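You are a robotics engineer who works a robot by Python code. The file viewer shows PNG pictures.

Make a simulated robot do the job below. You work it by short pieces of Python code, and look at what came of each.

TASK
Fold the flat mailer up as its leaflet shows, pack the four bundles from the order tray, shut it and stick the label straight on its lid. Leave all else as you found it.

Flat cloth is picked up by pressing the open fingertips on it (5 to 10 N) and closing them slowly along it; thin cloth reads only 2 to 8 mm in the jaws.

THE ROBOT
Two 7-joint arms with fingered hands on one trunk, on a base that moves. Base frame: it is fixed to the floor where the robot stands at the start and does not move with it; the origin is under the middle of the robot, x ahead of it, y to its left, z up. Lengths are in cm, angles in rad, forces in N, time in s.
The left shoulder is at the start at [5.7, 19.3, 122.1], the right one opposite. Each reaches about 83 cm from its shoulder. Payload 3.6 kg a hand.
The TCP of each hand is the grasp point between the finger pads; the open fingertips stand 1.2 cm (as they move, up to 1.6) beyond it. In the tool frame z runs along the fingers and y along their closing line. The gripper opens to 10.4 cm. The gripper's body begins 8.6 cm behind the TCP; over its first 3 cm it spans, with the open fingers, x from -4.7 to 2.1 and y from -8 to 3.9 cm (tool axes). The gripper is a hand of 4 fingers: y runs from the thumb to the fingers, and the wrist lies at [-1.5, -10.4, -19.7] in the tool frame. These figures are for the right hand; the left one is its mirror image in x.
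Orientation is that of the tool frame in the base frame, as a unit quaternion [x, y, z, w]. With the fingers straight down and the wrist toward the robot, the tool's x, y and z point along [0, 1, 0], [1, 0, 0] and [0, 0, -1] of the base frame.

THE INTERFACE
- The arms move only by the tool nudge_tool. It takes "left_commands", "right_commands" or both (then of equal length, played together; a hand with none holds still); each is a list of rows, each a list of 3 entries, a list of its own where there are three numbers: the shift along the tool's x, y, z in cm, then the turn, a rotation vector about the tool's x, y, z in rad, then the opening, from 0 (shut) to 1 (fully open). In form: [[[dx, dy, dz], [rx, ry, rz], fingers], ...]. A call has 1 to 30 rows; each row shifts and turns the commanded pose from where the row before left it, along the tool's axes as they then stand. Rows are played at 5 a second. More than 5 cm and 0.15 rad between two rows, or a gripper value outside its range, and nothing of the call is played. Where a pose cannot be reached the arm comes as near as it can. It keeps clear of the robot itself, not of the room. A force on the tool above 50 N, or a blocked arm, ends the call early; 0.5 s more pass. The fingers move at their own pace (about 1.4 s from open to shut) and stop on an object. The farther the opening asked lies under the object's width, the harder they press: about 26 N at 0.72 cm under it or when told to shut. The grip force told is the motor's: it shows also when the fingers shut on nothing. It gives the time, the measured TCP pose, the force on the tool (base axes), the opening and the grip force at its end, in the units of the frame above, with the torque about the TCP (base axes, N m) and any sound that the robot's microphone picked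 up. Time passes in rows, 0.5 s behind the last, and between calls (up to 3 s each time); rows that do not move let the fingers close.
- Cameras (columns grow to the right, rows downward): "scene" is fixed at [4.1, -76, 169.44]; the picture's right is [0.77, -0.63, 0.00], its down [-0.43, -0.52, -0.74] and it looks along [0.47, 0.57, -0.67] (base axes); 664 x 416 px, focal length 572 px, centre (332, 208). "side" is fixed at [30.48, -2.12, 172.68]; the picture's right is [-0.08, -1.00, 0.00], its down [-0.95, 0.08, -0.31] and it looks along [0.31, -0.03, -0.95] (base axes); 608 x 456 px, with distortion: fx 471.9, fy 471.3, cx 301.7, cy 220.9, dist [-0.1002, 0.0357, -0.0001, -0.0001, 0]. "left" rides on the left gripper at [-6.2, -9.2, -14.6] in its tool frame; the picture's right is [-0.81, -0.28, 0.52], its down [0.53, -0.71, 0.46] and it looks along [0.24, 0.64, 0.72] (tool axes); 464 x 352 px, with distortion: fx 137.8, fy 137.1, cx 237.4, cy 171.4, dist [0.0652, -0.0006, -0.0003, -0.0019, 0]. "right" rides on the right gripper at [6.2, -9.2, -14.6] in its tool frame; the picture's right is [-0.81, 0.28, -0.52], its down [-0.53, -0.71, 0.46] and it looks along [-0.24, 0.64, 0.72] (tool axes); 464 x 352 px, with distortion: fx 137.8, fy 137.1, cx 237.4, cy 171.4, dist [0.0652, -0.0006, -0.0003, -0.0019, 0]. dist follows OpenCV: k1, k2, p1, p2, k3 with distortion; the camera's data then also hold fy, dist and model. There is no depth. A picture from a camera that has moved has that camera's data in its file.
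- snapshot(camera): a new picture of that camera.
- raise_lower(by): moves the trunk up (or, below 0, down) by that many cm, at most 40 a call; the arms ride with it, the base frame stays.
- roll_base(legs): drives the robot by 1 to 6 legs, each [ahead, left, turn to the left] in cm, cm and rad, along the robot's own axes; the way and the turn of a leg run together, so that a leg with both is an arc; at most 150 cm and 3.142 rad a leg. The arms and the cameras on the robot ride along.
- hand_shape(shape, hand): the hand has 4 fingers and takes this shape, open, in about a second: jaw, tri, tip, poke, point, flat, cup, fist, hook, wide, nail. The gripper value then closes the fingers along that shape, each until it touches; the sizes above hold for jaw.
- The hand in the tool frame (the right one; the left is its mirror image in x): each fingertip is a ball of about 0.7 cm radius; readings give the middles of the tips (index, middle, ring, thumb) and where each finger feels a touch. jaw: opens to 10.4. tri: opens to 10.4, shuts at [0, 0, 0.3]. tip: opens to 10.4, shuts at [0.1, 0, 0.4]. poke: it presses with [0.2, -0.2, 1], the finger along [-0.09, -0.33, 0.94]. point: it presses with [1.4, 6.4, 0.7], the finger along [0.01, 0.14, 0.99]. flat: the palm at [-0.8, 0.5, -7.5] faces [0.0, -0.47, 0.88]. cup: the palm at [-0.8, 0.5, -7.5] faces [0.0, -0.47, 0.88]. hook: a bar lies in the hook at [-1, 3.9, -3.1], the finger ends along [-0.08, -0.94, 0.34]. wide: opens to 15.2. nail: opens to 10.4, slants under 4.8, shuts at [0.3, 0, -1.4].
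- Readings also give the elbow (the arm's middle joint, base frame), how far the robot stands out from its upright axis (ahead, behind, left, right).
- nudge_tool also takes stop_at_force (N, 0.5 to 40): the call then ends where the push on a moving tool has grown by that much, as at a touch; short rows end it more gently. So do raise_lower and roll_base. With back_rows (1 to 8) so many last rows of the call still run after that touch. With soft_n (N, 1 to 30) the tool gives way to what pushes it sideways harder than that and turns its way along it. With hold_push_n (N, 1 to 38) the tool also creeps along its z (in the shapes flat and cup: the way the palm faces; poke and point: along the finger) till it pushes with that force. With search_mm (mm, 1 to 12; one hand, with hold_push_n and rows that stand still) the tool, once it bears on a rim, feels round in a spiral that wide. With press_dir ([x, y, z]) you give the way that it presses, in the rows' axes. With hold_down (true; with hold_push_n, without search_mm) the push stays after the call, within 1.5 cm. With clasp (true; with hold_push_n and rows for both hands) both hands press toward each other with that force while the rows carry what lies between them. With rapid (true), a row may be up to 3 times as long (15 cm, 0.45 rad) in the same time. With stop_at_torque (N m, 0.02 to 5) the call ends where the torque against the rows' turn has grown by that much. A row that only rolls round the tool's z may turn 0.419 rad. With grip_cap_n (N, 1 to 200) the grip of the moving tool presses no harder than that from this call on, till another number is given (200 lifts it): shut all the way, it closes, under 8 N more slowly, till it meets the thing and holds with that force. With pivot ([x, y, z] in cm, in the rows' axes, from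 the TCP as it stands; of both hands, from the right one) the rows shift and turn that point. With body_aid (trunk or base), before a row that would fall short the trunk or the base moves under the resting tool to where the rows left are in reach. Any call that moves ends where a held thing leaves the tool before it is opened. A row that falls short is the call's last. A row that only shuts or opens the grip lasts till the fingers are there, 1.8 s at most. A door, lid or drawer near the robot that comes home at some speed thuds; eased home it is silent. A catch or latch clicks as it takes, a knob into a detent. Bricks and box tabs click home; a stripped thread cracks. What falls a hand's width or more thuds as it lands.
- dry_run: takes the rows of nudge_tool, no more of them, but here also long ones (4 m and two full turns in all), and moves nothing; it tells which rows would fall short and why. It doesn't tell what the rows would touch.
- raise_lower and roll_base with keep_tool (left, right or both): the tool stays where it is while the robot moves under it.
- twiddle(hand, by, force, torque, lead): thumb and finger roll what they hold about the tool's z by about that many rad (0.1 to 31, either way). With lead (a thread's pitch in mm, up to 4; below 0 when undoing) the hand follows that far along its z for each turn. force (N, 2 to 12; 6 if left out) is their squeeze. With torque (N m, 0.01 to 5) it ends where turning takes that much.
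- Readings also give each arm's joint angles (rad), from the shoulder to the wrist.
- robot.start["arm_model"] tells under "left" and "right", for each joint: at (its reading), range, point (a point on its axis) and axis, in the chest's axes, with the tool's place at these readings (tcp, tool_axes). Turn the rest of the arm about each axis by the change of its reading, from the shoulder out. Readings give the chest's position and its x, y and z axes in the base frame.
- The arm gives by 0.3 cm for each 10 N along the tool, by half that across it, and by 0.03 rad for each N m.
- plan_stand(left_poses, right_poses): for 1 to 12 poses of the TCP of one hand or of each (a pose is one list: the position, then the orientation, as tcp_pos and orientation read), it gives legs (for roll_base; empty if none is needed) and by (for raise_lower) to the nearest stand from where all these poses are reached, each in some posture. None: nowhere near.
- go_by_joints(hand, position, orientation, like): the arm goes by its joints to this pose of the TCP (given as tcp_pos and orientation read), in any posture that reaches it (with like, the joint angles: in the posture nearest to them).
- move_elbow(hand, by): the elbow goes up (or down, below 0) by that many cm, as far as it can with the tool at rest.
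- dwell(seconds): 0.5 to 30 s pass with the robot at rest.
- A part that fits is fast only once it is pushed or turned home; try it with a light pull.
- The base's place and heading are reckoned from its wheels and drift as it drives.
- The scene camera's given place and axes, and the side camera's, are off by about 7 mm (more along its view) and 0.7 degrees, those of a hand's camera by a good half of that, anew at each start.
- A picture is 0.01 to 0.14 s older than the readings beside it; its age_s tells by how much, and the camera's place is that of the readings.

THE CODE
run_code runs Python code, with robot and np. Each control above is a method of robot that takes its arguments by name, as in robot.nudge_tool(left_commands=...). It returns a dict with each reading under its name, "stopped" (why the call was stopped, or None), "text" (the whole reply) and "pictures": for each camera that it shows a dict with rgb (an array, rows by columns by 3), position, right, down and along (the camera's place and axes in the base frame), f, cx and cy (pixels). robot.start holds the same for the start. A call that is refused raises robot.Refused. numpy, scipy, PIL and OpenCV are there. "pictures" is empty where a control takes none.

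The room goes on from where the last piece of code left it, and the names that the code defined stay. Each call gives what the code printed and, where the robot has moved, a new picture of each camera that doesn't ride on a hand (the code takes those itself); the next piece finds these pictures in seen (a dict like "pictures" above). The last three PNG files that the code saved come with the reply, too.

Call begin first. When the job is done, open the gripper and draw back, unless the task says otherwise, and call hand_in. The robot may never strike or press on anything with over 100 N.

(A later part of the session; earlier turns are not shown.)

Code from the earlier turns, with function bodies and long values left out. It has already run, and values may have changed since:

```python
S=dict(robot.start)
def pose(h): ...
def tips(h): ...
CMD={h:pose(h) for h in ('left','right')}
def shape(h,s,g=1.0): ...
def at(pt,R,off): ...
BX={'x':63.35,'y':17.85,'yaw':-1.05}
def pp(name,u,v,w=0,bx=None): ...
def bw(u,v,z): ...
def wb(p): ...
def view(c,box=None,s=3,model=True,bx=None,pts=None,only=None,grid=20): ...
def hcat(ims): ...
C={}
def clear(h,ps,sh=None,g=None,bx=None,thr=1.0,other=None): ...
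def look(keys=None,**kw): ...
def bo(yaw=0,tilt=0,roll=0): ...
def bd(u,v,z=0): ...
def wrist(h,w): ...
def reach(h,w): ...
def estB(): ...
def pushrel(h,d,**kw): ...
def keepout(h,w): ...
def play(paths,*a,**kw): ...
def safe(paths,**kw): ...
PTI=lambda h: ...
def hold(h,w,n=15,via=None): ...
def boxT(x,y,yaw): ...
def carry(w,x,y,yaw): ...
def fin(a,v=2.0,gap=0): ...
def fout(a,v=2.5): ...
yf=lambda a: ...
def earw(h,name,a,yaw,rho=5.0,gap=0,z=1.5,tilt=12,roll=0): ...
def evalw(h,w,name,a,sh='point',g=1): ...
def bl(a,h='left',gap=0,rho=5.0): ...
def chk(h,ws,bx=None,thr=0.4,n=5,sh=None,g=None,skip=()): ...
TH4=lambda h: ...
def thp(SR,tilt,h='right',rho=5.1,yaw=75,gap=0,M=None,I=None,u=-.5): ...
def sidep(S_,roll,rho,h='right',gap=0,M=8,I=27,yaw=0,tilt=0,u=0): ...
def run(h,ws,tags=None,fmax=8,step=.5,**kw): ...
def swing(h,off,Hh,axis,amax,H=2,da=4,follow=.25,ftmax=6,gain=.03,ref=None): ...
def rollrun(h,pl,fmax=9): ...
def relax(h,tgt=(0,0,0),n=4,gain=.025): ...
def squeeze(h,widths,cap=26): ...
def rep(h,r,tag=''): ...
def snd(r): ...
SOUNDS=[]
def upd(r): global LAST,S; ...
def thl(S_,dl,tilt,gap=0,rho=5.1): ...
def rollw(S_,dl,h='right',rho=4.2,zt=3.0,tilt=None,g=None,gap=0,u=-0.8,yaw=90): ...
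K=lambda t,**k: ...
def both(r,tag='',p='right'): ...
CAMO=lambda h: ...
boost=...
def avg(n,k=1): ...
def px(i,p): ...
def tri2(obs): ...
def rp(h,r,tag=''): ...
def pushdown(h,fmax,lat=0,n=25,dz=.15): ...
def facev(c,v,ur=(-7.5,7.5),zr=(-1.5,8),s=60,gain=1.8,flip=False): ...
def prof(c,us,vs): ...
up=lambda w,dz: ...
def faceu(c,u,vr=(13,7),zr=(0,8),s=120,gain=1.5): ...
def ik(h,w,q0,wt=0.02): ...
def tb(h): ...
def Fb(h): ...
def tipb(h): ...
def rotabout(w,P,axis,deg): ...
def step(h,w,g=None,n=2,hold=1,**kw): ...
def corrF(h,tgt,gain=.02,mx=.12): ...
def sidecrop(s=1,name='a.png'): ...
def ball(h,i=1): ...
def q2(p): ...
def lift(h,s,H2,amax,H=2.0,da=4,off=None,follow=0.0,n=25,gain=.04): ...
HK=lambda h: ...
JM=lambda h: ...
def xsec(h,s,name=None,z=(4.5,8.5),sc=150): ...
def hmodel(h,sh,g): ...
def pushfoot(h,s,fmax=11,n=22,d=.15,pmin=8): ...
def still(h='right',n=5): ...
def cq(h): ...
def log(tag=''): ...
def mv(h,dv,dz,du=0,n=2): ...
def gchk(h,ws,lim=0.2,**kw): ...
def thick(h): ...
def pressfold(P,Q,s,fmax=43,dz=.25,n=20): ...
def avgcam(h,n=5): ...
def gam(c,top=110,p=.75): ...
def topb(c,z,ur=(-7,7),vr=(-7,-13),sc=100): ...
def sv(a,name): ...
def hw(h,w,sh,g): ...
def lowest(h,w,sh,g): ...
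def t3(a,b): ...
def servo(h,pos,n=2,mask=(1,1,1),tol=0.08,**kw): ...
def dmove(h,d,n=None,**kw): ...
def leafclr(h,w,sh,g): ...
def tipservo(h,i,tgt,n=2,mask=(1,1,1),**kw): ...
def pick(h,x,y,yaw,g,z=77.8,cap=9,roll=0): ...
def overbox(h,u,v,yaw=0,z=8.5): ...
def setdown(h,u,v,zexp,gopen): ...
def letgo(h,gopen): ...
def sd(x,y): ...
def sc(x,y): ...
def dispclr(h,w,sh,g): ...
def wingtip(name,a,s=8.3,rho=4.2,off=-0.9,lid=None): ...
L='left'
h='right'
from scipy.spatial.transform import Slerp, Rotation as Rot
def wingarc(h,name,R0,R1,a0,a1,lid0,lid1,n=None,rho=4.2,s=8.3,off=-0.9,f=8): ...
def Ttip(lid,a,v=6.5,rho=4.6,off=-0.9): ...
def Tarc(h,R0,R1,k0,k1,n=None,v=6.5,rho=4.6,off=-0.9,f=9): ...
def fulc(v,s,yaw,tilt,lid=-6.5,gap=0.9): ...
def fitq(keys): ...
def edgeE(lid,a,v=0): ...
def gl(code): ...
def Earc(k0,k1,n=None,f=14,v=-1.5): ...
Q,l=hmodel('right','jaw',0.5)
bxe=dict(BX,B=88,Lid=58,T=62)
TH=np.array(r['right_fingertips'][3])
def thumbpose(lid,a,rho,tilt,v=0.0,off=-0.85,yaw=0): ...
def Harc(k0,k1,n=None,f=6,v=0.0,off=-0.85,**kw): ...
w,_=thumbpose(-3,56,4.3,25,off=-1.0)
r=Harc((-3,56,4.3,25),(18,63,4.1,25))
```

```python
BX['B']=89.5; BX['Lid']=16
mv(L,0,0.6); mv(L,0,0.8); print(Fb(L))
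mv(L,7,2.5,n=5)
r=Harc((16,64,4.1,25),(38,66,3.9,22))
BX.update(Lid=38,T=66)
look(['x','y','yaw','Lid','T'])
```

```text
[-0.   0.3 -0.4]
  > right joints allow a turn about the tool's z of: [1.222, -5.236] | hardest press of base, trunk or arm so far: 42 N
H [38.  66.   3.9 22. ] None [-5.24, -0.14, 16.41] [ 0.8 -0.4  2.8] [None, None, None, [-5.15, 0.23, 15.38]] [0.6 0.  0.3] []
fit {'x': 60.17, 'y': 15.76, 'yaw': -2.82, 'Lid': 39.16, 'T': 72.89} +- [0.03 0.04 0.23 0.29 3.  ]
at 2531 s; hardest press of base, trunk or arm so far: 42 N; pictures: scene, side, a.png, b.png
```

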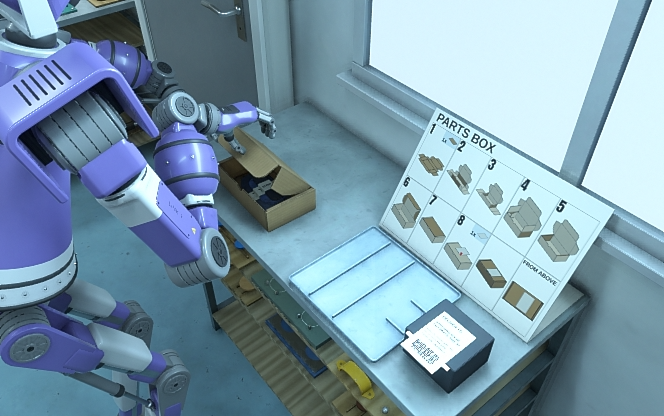

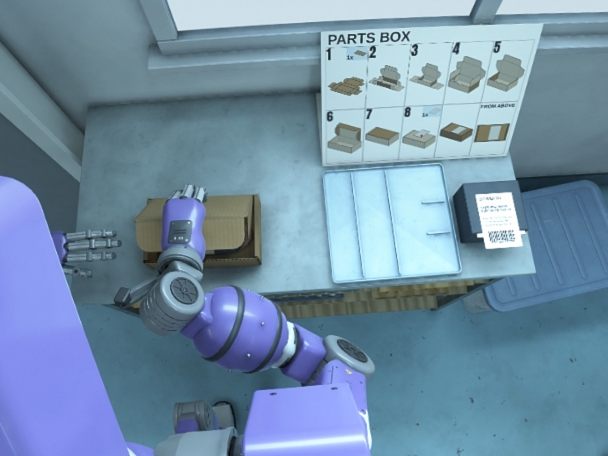

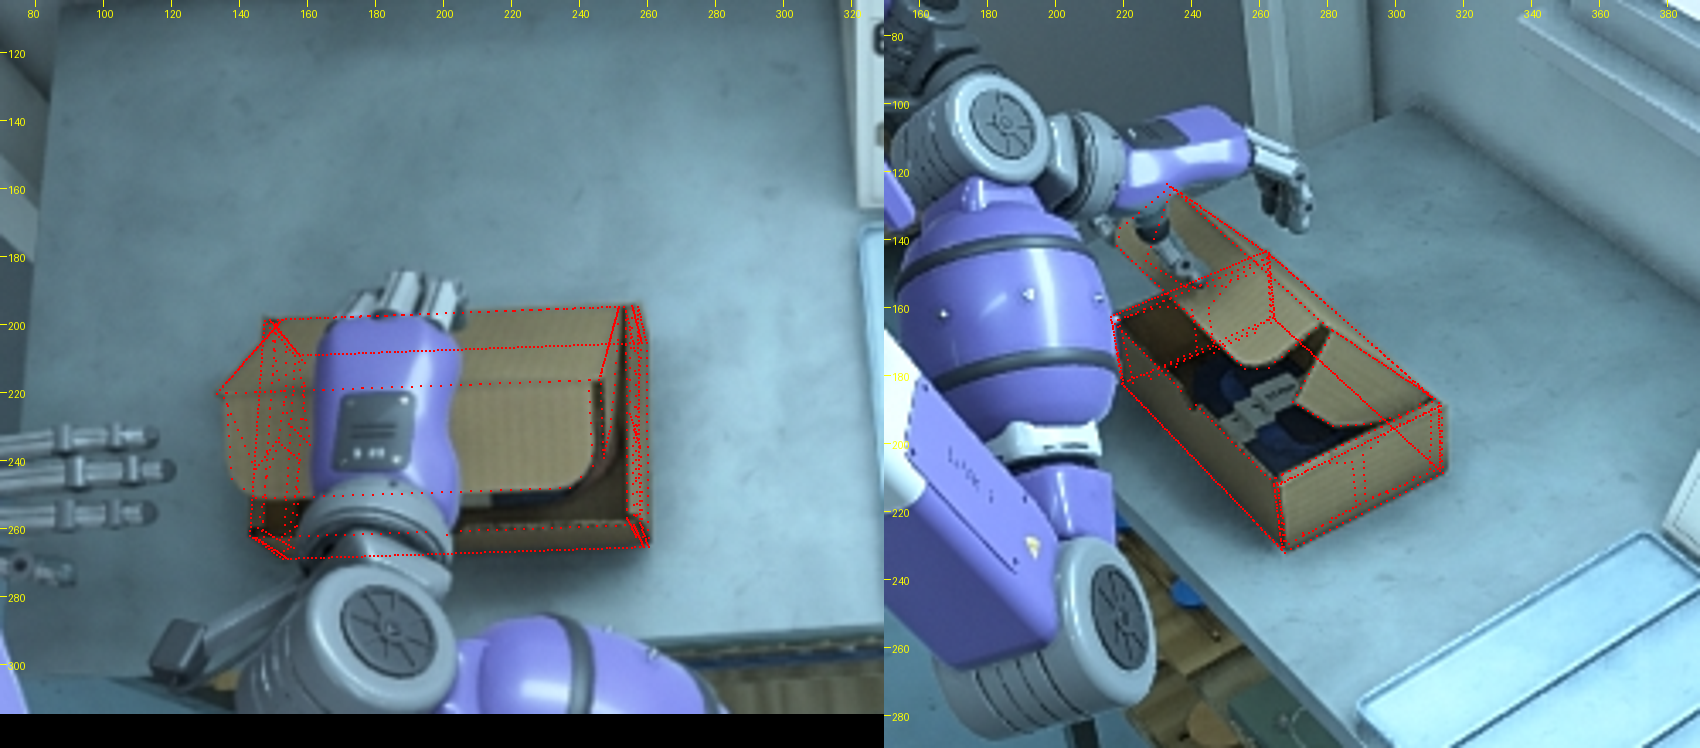

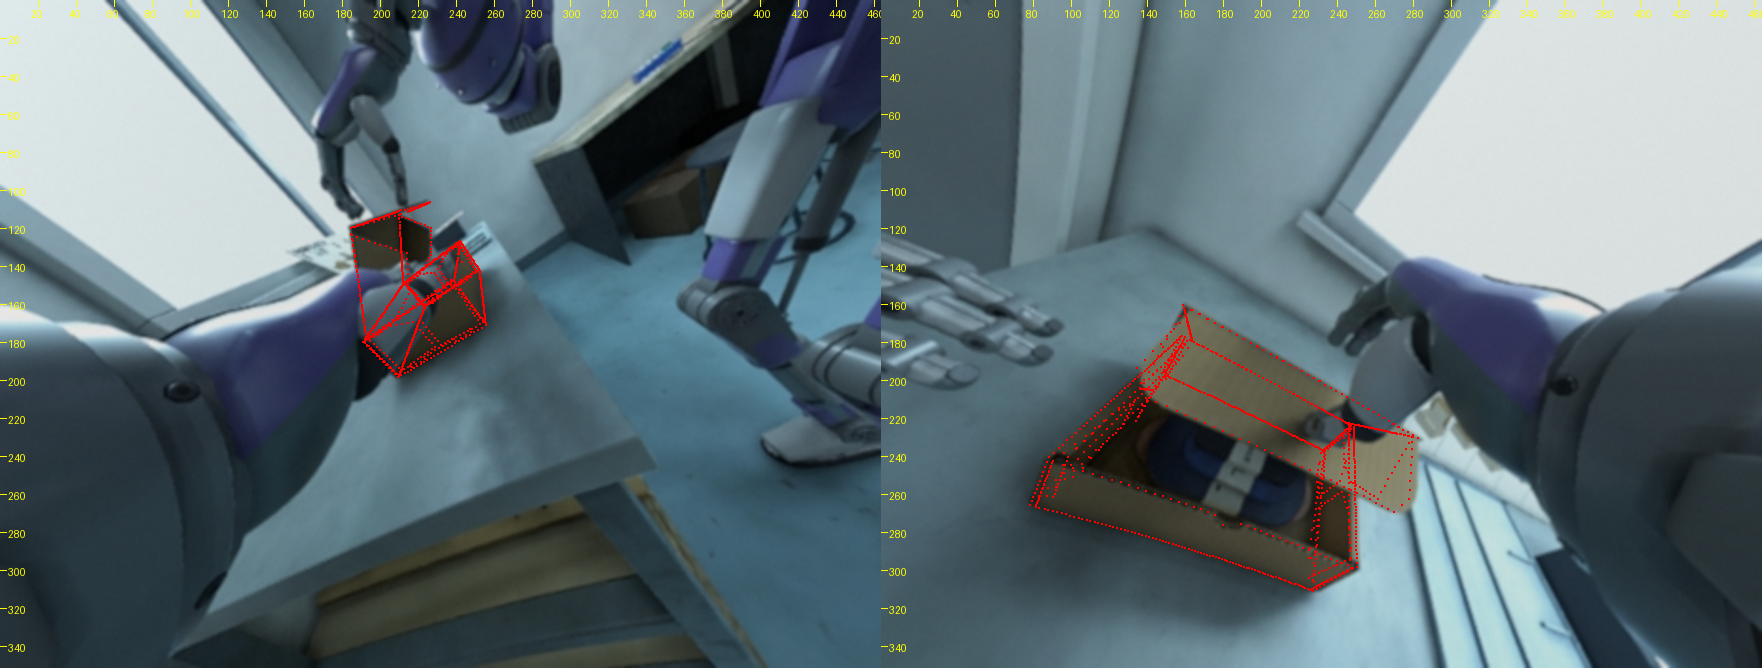

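```python
r=Harc((39,68,3.8,22),(52,70,3.6,20))
BX.update(Lid=52,T=72)
fitq(['x','y','yaw','Lid','T'])
Rb=bo(-86,5,-2)
pl,Rl_=CMD[L]
wa=(bw(2,24,14),bo(-85,15))
print(chk(L,[wa],sh='flat',g=1.0,thr=2),reach(L,wa))
r=safe({L:[wa]},step=2.5)
shape(L,'jaw',0.45)
wb1=(bw(9.5,14,13),Rb); wb2=(bw(9.3,2.0,11),Rb); wb3=(bw(9.0,1.5,5.6),Rb); wb4=(bw(8.0,1.5,5.6),Rb)
print(chk(L,[wb1,wb2,wb3,wb4],sh='jaw',g=0.45,thr=1.5),[reach(L,w) for w in (wb1,wb2,wb3,wb4)],[keepout(L,w) for w in (wb1,wb2,wb3)])
print(play({L:[wb1,wb2,wb3]},dry=True))
```

```text
> right joints allow a turn about the tool's z of: [1.047, -5.411] | hardest press of base, trunk or arm so far: 42 N
H [52.  70.   3.6 20. ] None [-6.87, 0.2, 13.48] [-1.2 -0.3  1.7] [None, None, None, [-6.83, 0.34, 12.47]] [0.8 0.1 0. ] []
fit {'x': 60.32, 'y': 15.71, 'yaw': -2.68, 'Lid': 52.65, 'T': 67.51} +- [0.04 0.04 0.27 0.46 2.73]
{} 50.4
{'B-thumb': (0.0, 3), 'Lid-thumb': (0.0, 3), 'B-index': (0.1, 3), 'Lid-index': (0.1, 3)} [54.4, 54.5, 56.1, 55.2] [[], [], []]
Traceback (most recent call last):
  File "code295", line 12, in <module>
    print(play({L:[wb1,wb2,wb3]},dry=True))
          ~~~~^^^^^^^^^^^^^^^^^^^^^^^^^^^^
  File "code50", line 17, in play
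    if b: raise RuntimeError('keep-out %s %s %s'%(h,b,wrist(h,x)))
          ^^^^^^^^^^^^^^^^^^^^^^^^^^^^^^^^^^^^^^^^^^^^^^^^^^^^^^^^
RuntimeError: keep-out left ['wrist door'] [ 68.33  48.13 107.07]
at 2536 s; hardest press of base, trunk or arm so far: 42 N; pictures: scene, side
```

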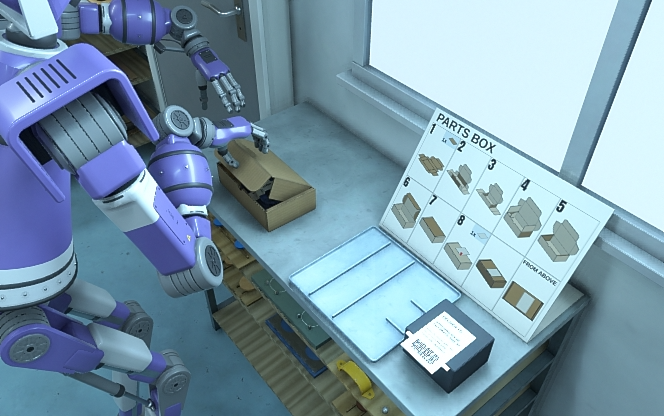

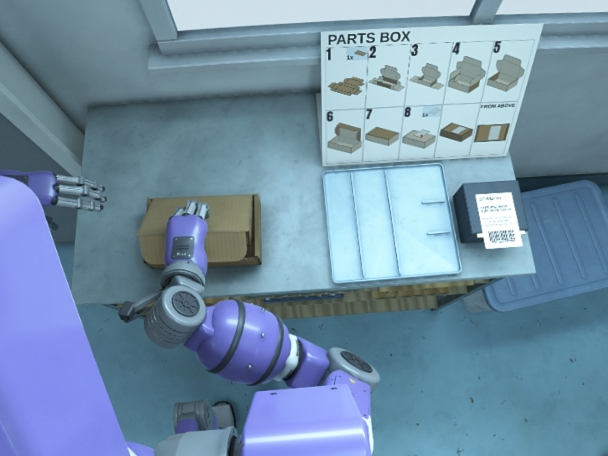

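```python
wb0=(bw(3.5,15,15),bo(-86,8,-1)); wb1=(bw(9.0,10,13),Rb); wb2=(bw(9.2,2.0,11),Rb); wb3=(bw(8.8,1.5,5.7),Rb)
print(chk(L,[wb0,wb1,wb2,wb3],sh='jaw',g=0.45,thr=1.5),[wrist(L,w).round(0) for w in (wb0,wb1,wb2,wb3)])
def hh(wl,shl,gl_,wr=None,shr='jaw',gr=0.5):
    A,ra,la=hw('left',wl,shl,gl_); B_,rb,lb=hw('right',wr or pose('right'),shr,gr)
    d=np.linalg.norm(A[:,None]-B_[None],axis=2)-ra[:,None]-rb[None]; i,j=np.unravel_index(d.argmin(),d.shape); return round(float(d[i,j]),1),str(la[i]),str(lb[j])
print([hh(w,'jaw',0.45) for w in (wb0,wb1,wb2,wb3)], hh((bw(8,1.5,5.7),Rb),'jaw',0.45,thumbpose(63,102,3.3,20)[0]))
r=safe({L:[wb0,wb1,wb2,wb3]},step=2.0)
print(tipb(L))
look()
```

```text
{'B-thumb': (0.8, 3), 'B-index': (0.9, 3), 'Lid-thumb': (0.8, 3), 'Lid-index': (0.9, 3)} [array([ 66.,  44., 109.]), array([ 72.,  37., 108.]), array([ 71.,  29., 106.]), array([ 71.,  29., 100.])]
[(8.3, 'index', 'index'), (7.8, 'index', 'index'), (6.7, 'index', 'mid'), (6.5, 'palm', 'index')] (4.8, 'index', 'mid')
[[8.39, -1.96, 4.81], [9.98, -1.93, 4.79], [11.54, -1.76, 5.01], [8.46, 4.17, 4.44]]
at 2540 s; hardest press of base, trunk or arm so far: 42 N; pictures: scene, side, a.png, b.png
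```

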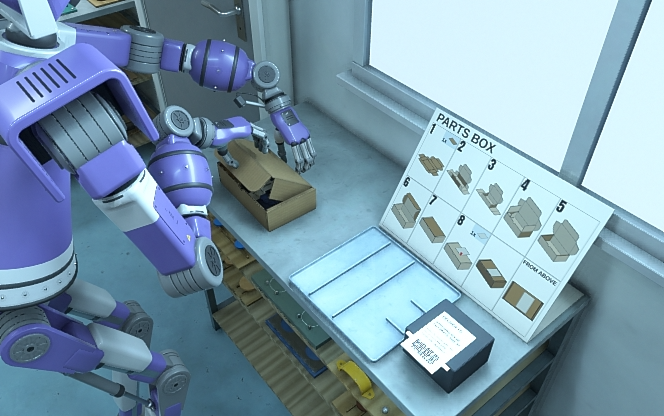

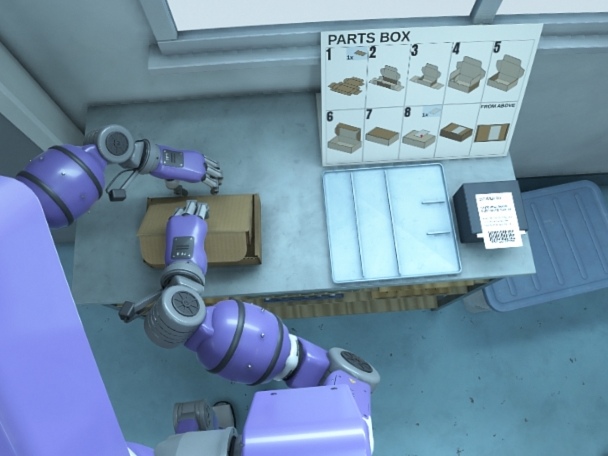

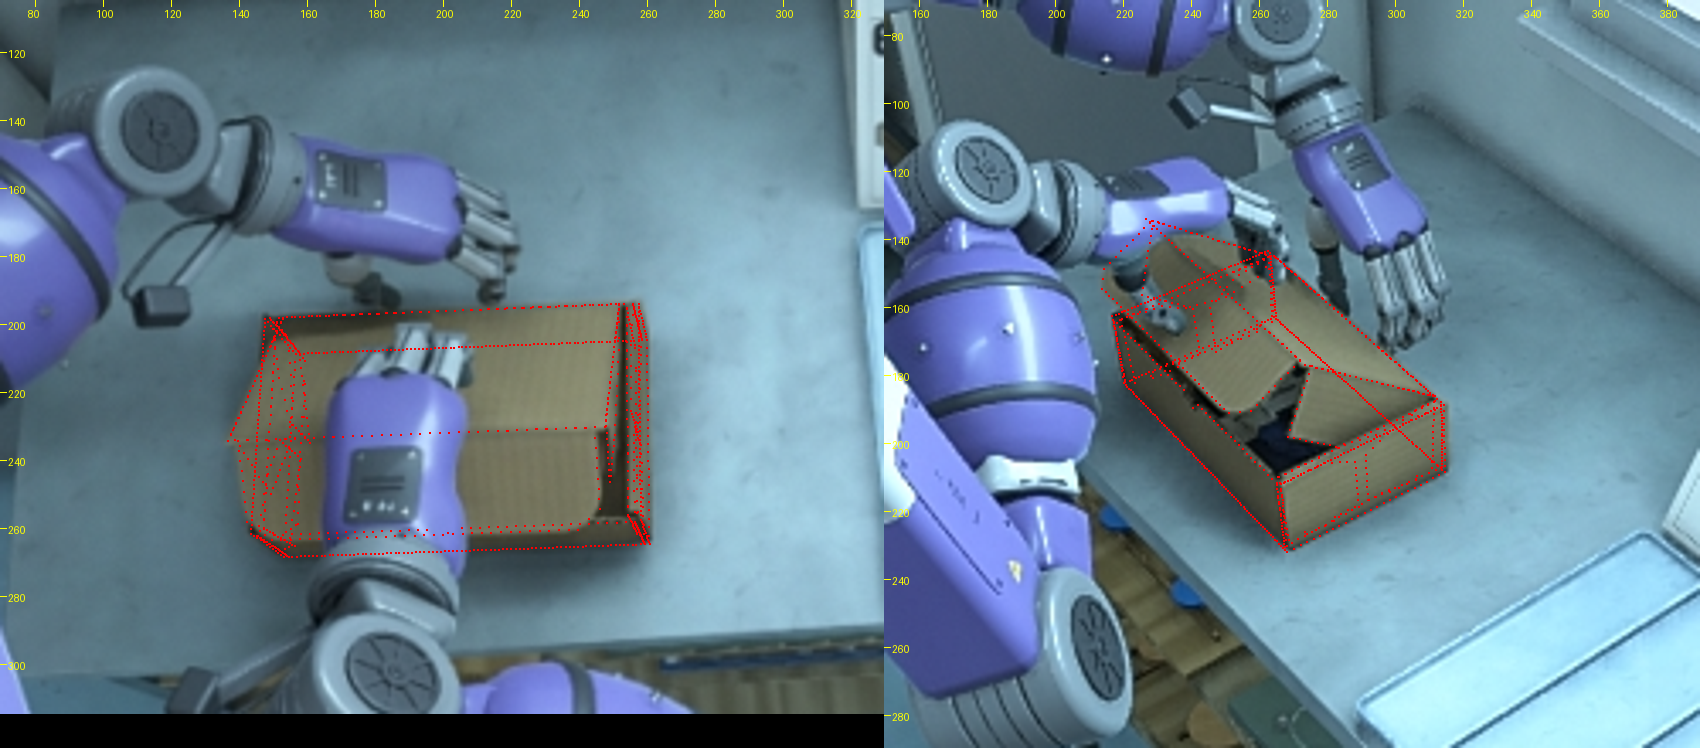

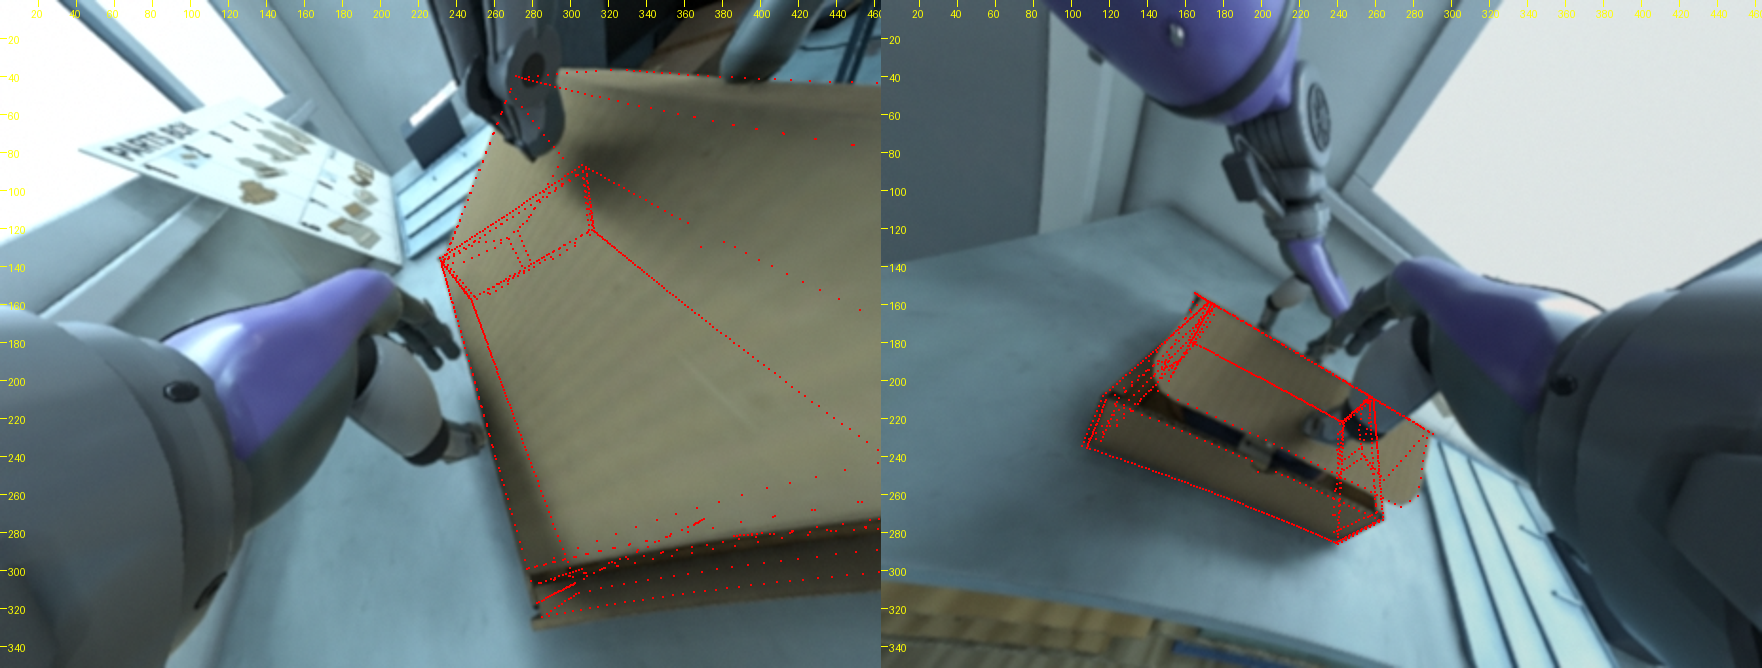

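```python
r=dmove(L,bd(-0.7,0,0),n=4,stop_at_force=2); print(r['stopped'],tipb(L),tb(L),Fb(L))
r=Harc((52.6,69,3.6,20),(56,86,3.5,20),f=10)
r=Harc((56,86,3.5,20),(59,103,3.4,20),f=10)
print(tb(L))
BX.update(Lid=59,T=101)
look(['x','y','yaw','Lid','T'])
```

```text
None [[7.82, -1.78, 4.72], [9.41, -1.74, 4.7], [10.97, -1.58, 4.92], [7.89, 4.35, 4.33]] [] [-0.3 -0.3 -0.5]
  > right joints allow a turn about the tool's z of: [1.222, -5.411] | hardest press of base, trunk or arm so far: 42 N
H [56.  86.   3.5 20. ] None [-6.75, -0.07, 11.51] [-3.3 -0.4  2.9] [None, None, None, [-6.36, -0.17, 11.01]] [2.6 0.4 0.3] []
  > right joints allow a turn about the tool's z of: [1.222, -5.411] | hardest press of base, trunk or arm so far: 42 N
H [ 59.  103.    3.4  20. ] None [-6.46, 0.06, 9.83] [-5.6  0.4  2. ] [None, None, None, [-5.96, -0.03, 9.51]] [ 3.6 -1.1 -0.9] []
[[7.12, -2.37, 6.33], None, None, [7.19, 5.5, 6.41]]
fit {'x': 60.68, 'y': 15.78, 'yaw': -2.25, 'Lid': 62.79, 'T': 89.01} +- [0.03 0.04 0.26 1.13 2.76]
at 2544 s; hardest press of base, trunk or arm so far: 42 N; pictures: scene, side, a.png, b.png
```

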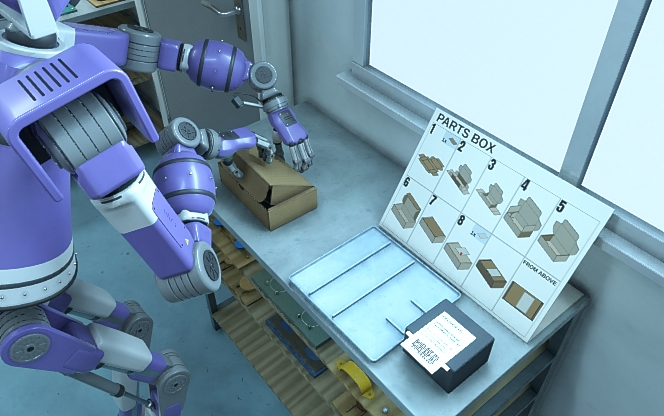

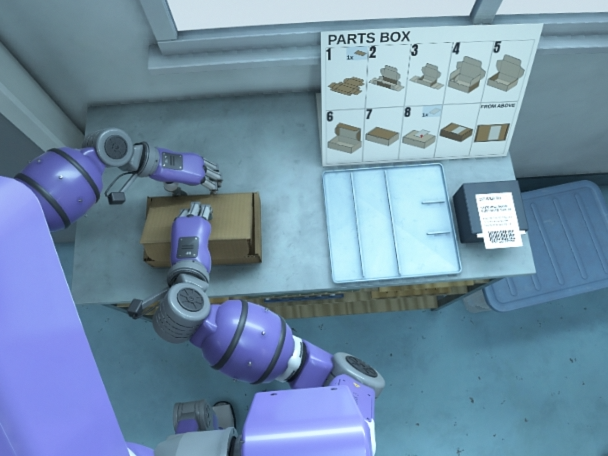

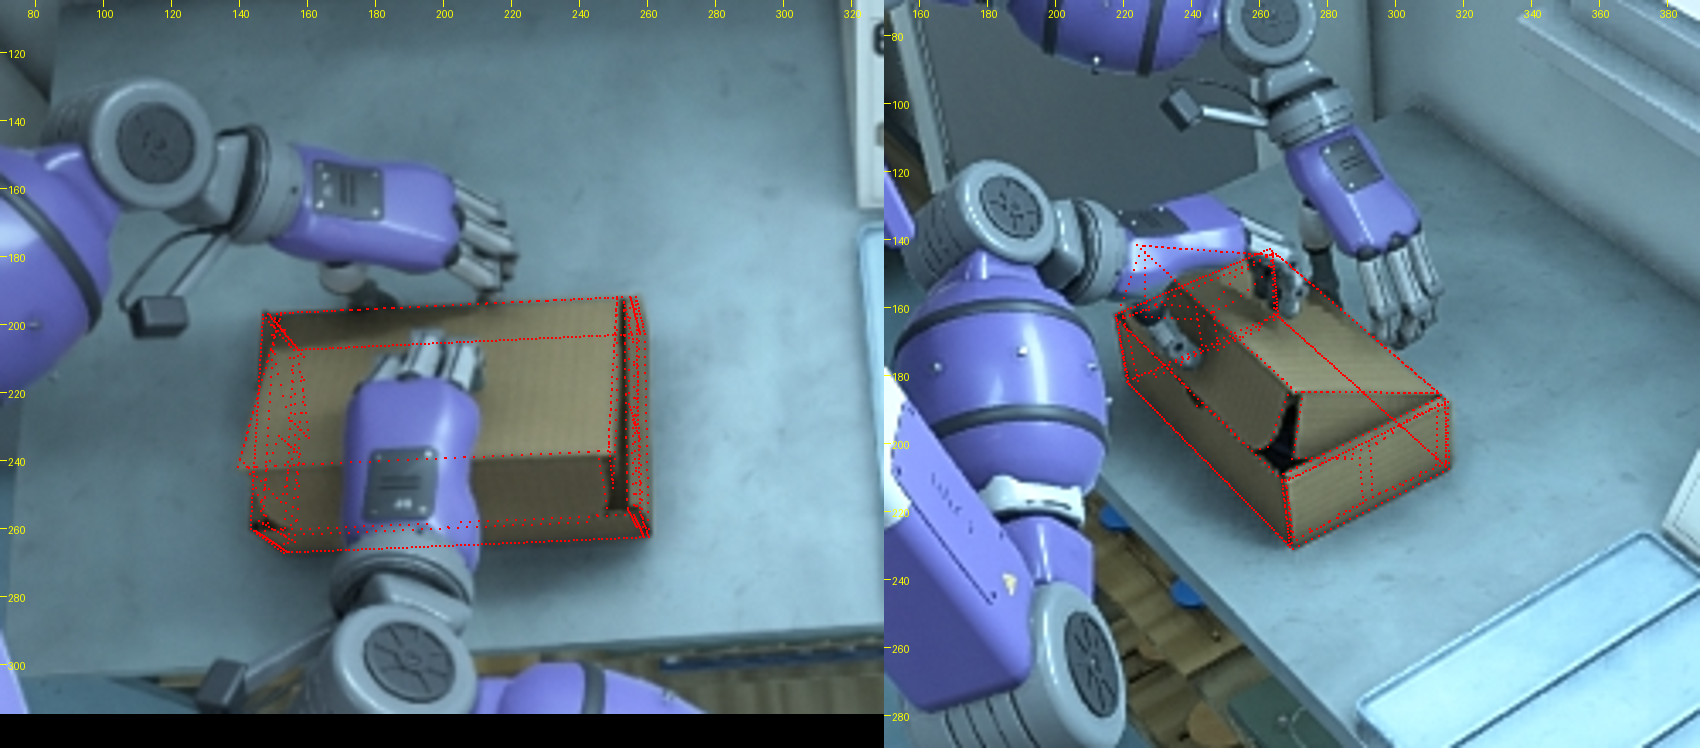

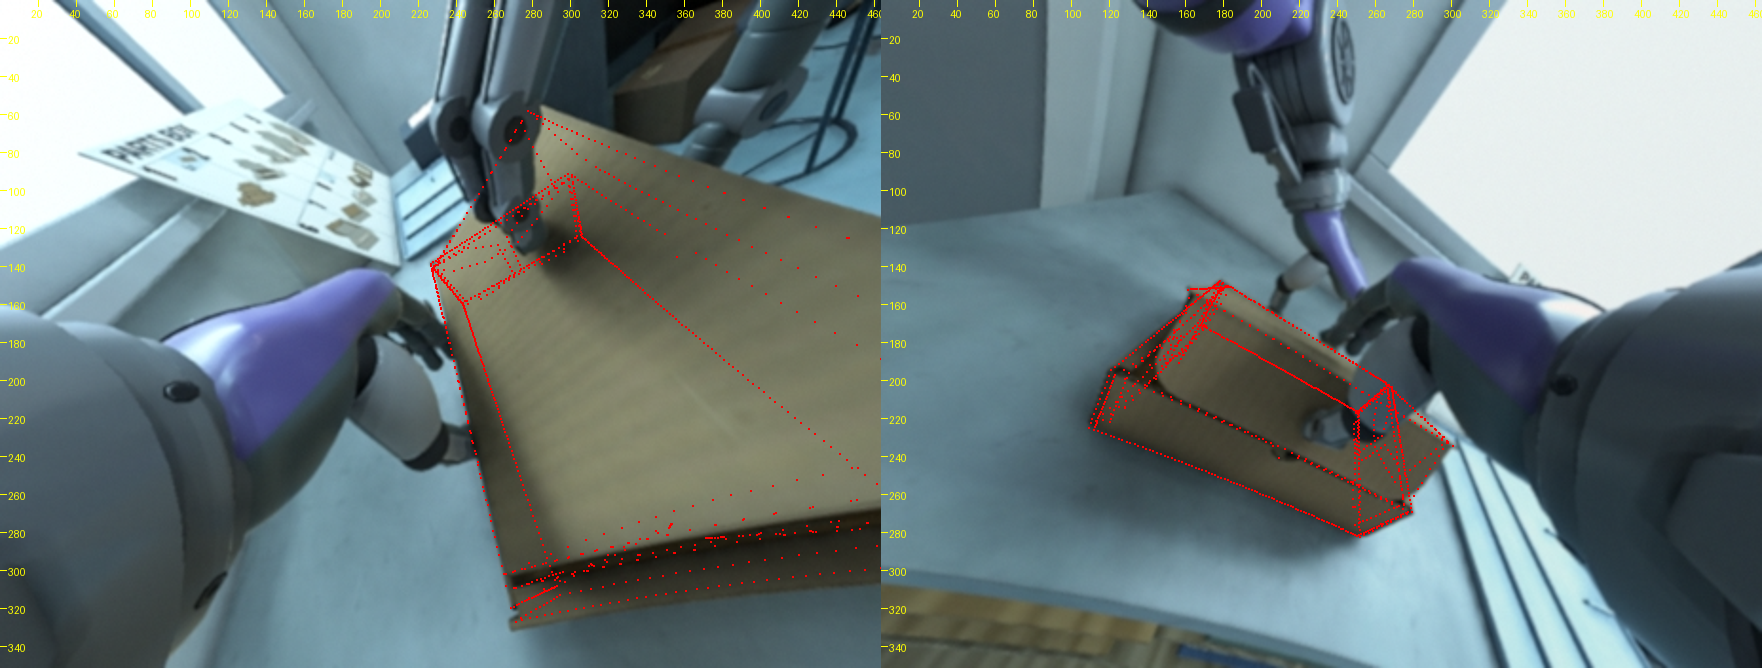

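```python
r=dmove(h,bd(1.05,0,0.1),n=5,stop_at_force=8); print(r['stopped'],tipb(h),Fb(h),tb(h),Fb(L))
BX.update(T=101)
fitq(['x','y','yaw','Lid','T'])
print(wb(edgeE(BX['Lid'],BX['T'])))
def zoomT():
    sv(hcat([view(boost(C['scene'],1.6),(245,165,325,235),10,model=False),view(boost(C['scene'],1.6),(245,165,325,235),10)]),'a.png')
    sv(hcat([view(boost(C['right'],1.6),(100,130,310,300),4,model=False),view(boost(C['side'],1.6),(130,215,270,275),6,model=False)]),'b.png')
zoomT()
```

```text
None [[0.65, 0.53, 12.39], [0.69, -1.17, 12.45], [0.57, -2.76, 12.9], [-5.7, -0.07, 10.31]] [-5.9  0.1  2.7] [None, None, None, [-5.1, -0.13, 10.16]] [ 4.2 -0.3 -0.9]
fit {'x': 60.73, 'y': 15.65, 'yaw': -2.23, 'Lid': 59.42, 'T': 105.74} +- [0.03 0.04 0.24 1.03 2.6 ]
[-5.75 -0.    7.61]
at 2545 s; hardest press of base, trunk or arm so far: 42 N; pictures: scene, side, a.png, b.png
```

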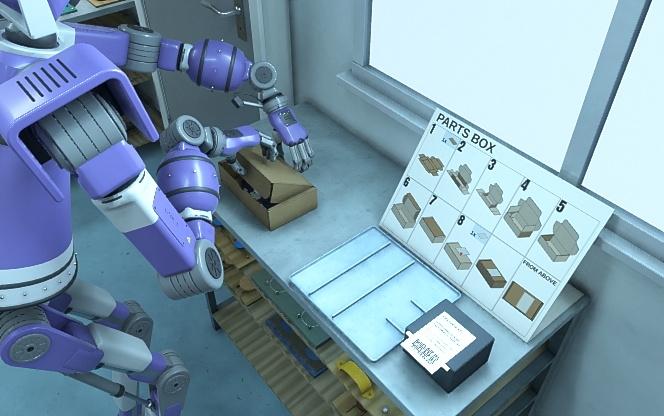

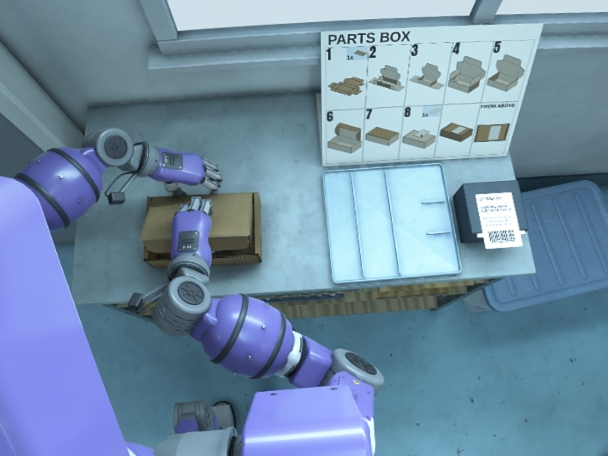

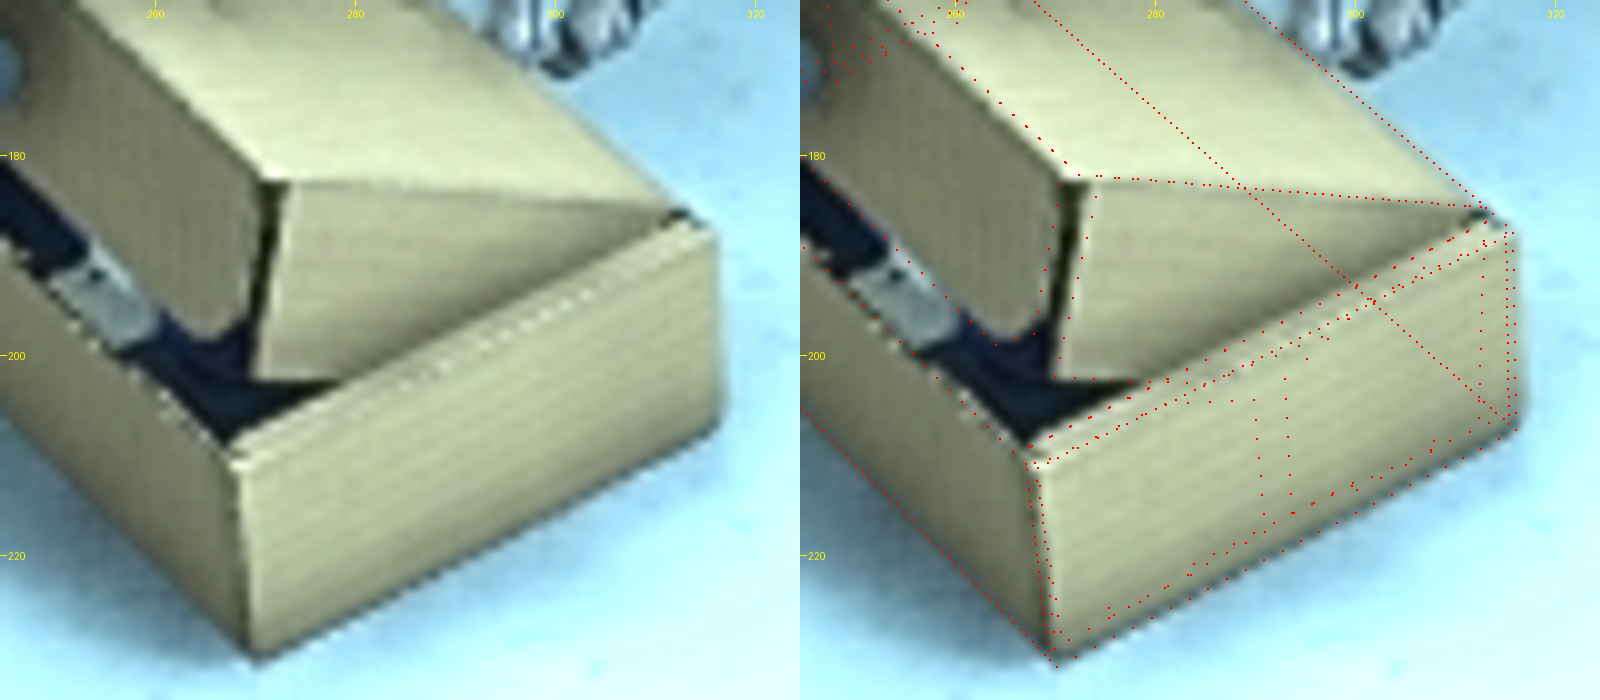

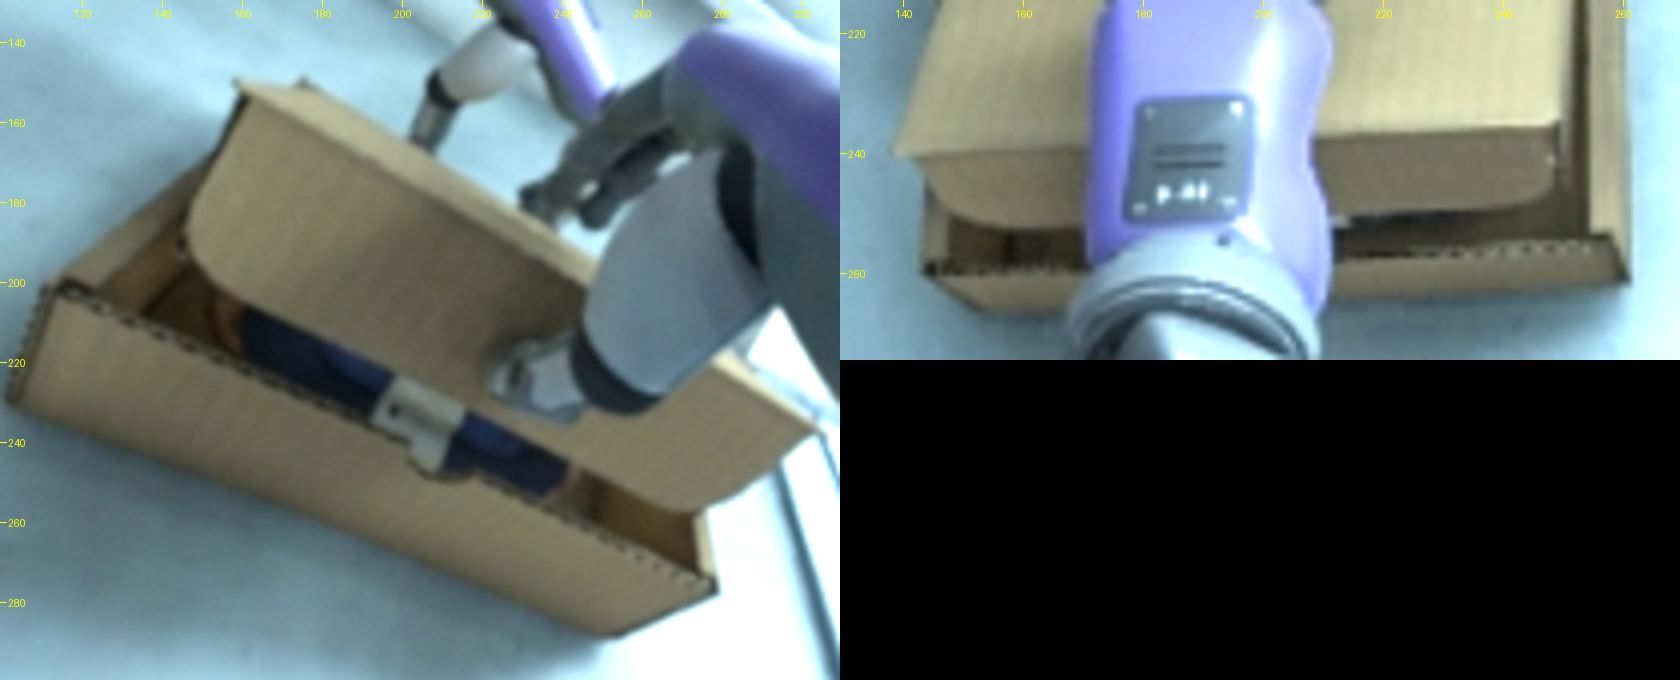

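```python
Hh=bw(6.7,0,6.45); axv=bd(0,1,0)
def swinglid(h,deg,n,f=6):
    w0=CMD[h]; ws=[]
    for k in range(1,n+1):
        Rr=Rot.from_rotvec(-axv*np.radians(deg*k/n)); ws.append((Hh+Rr.apply(w0[0]-Hh),Rr*w0[1]))
    r=play({h:ws},step=1.0,stop_at_force=f); print(r['stopped'],tipb(h),Fb(h),tb(h),Fb('left'),SOUNDS); return r
Rr=Rot.from_rotvec(-axv*np.radians(12)); print(wb(Hh+Rr.apply(tips(h)[3]-Hh)))
r=swinglid(h,12,8,f=4)
BX.update(Lid=71,T=104)
fitq(['x','y','yaw','Lid','T'])
print(wb(edgeE(BX['Lid'],BX['T'])))
zoomT()
```

```text
[-6.29  0.06  7.63]
  > right joints allow a turn about the tool's z of: [1.047, -5.061] | hardest press of base, trunk or arm so far: 42 N
None [[-0.35, 0.65, 10.85], [-0.32, -1.05, 10.92], [-0.53, -2.64, 11.34], [-6.13, 0.03, 7.49]] [-4.2  0.1  1.7] [None, None, None, [-5.57, 0.04, 7.4]] [ 4.1 -1.3 -0.3] []
fit {'x': 60.63, 'y': 15.73, 'yaw': -2.11, 'Lid': 71.28, 'T': 108.64} +- [0.03 0.04 0.22 1.15 8.05]
[-5.44  0.    5.01]
at 2547 s; hardest press of base, trunk or arm so far: 42 N; pictures: scene, side, a.png, b.png
```

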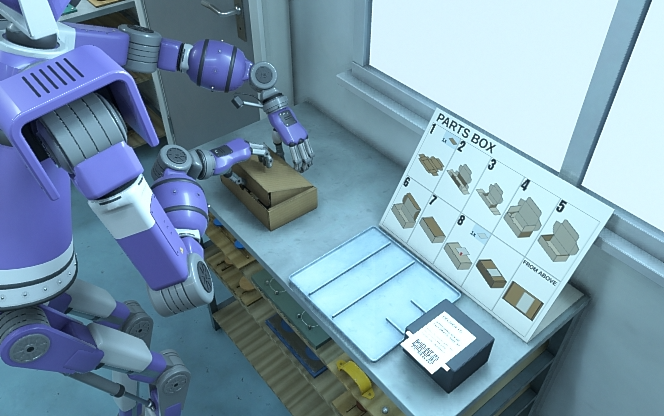

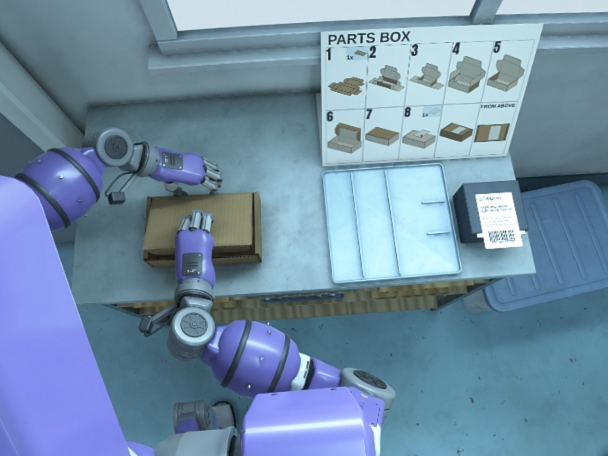

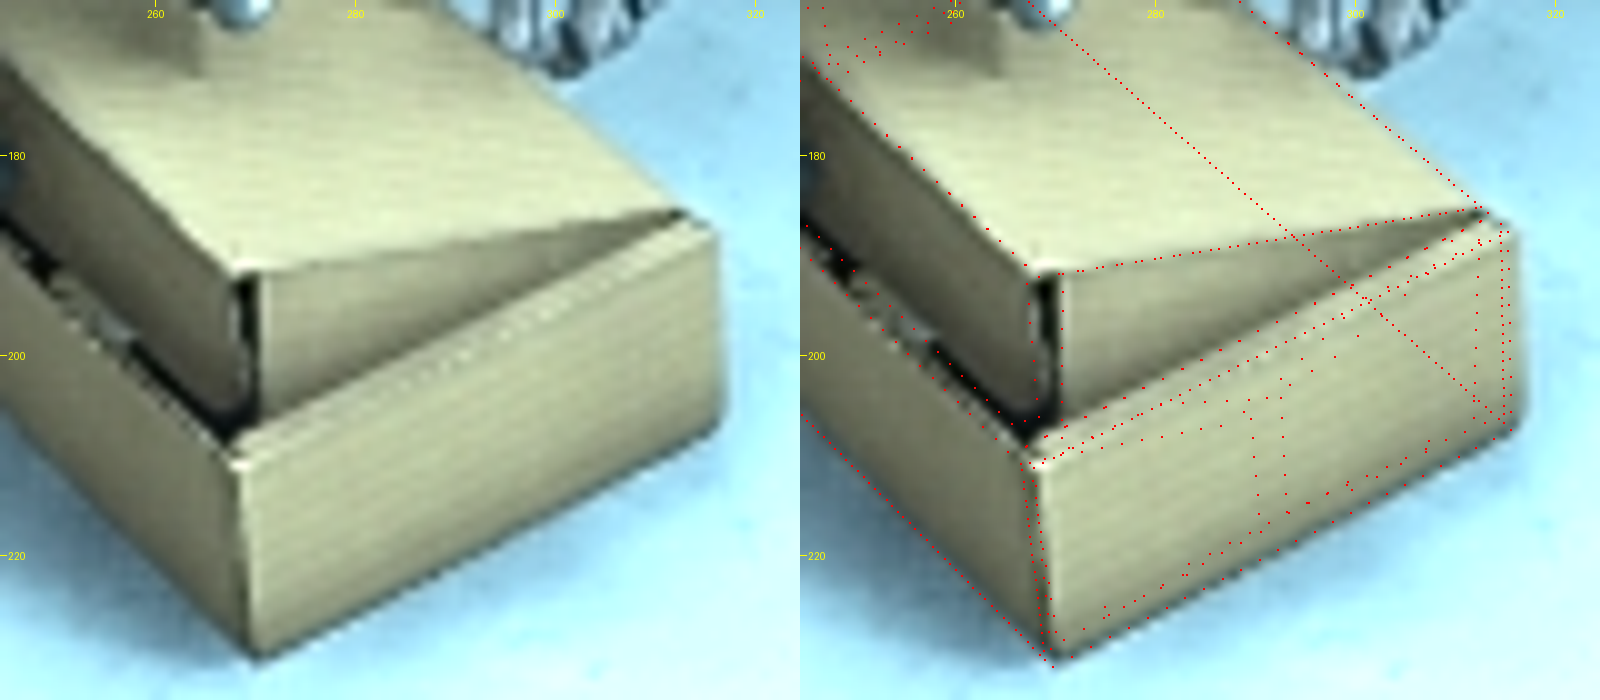

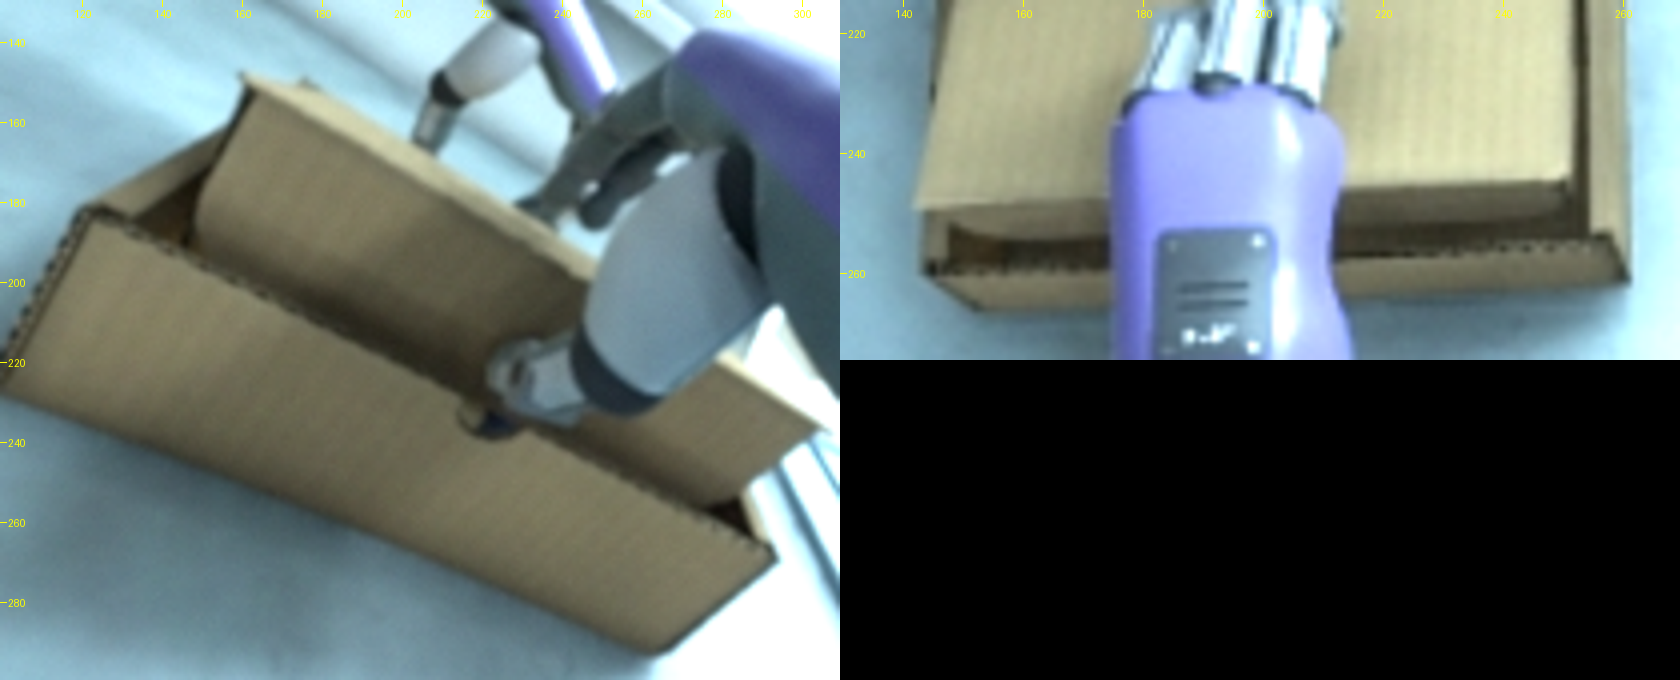

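```python
def rotw(w,P,axis,deg):
    Rr=Rot.from_rotvec(np.array(axis)*np.radians(deg)); return (P+Rr.apply(w[0]-P),Rr*w[1])
w0=CMD[h]; Pt=w0[0]+w0[1].apply(TH)
w1=rotw(w0,Pt,axv,7.5)
print('fingers',wb(w1[0]+w1[1].apply(np.array(S['right_fingertips'][0]))))
r=play({h:[w1]},step=0.5,rstep=0.03); print(tipb(h),Fb(h),tb(h))
r=dmove(h,bd(-1.7,0,0.5),n=6); print(tipb(h),Fb(h),tb(h),Fb(L),SOUNDS)
BX.update(T=99)
fitq(['Lid'])
zoomT()
```

```text
fingers [ 0.2   0.54 10.34]
  > right joints allow a turn about the tool's z of: [1.047, -5.585] | hardest press of base, trunk or arm so far: 42 N
[[0.15, 0.49, 10.16], [0.17, -1.21, 10.22], [0.0, -2.8, 10.66], [-6.06, -0.07, 7.45]] [-4.9 -0.2  1. ] [None, None, None, [-5.48, -0.16, 7.59]]
[[-1.19, 0.48, 10.63], [-1.17, -1.22, 10.7], [-1.34, -2.81, 11.13], [-7.29, -0.1, 7.99]] [-0.4 -0.3  0.3] [] [-0.5  0.3 -0.5] []
fit {'Lid': 69.07} +- [1.31]
at 2550 s; hardest press of base, trunk or arm so far: 42 N; pictures: scene, side, a.png, b.png
```

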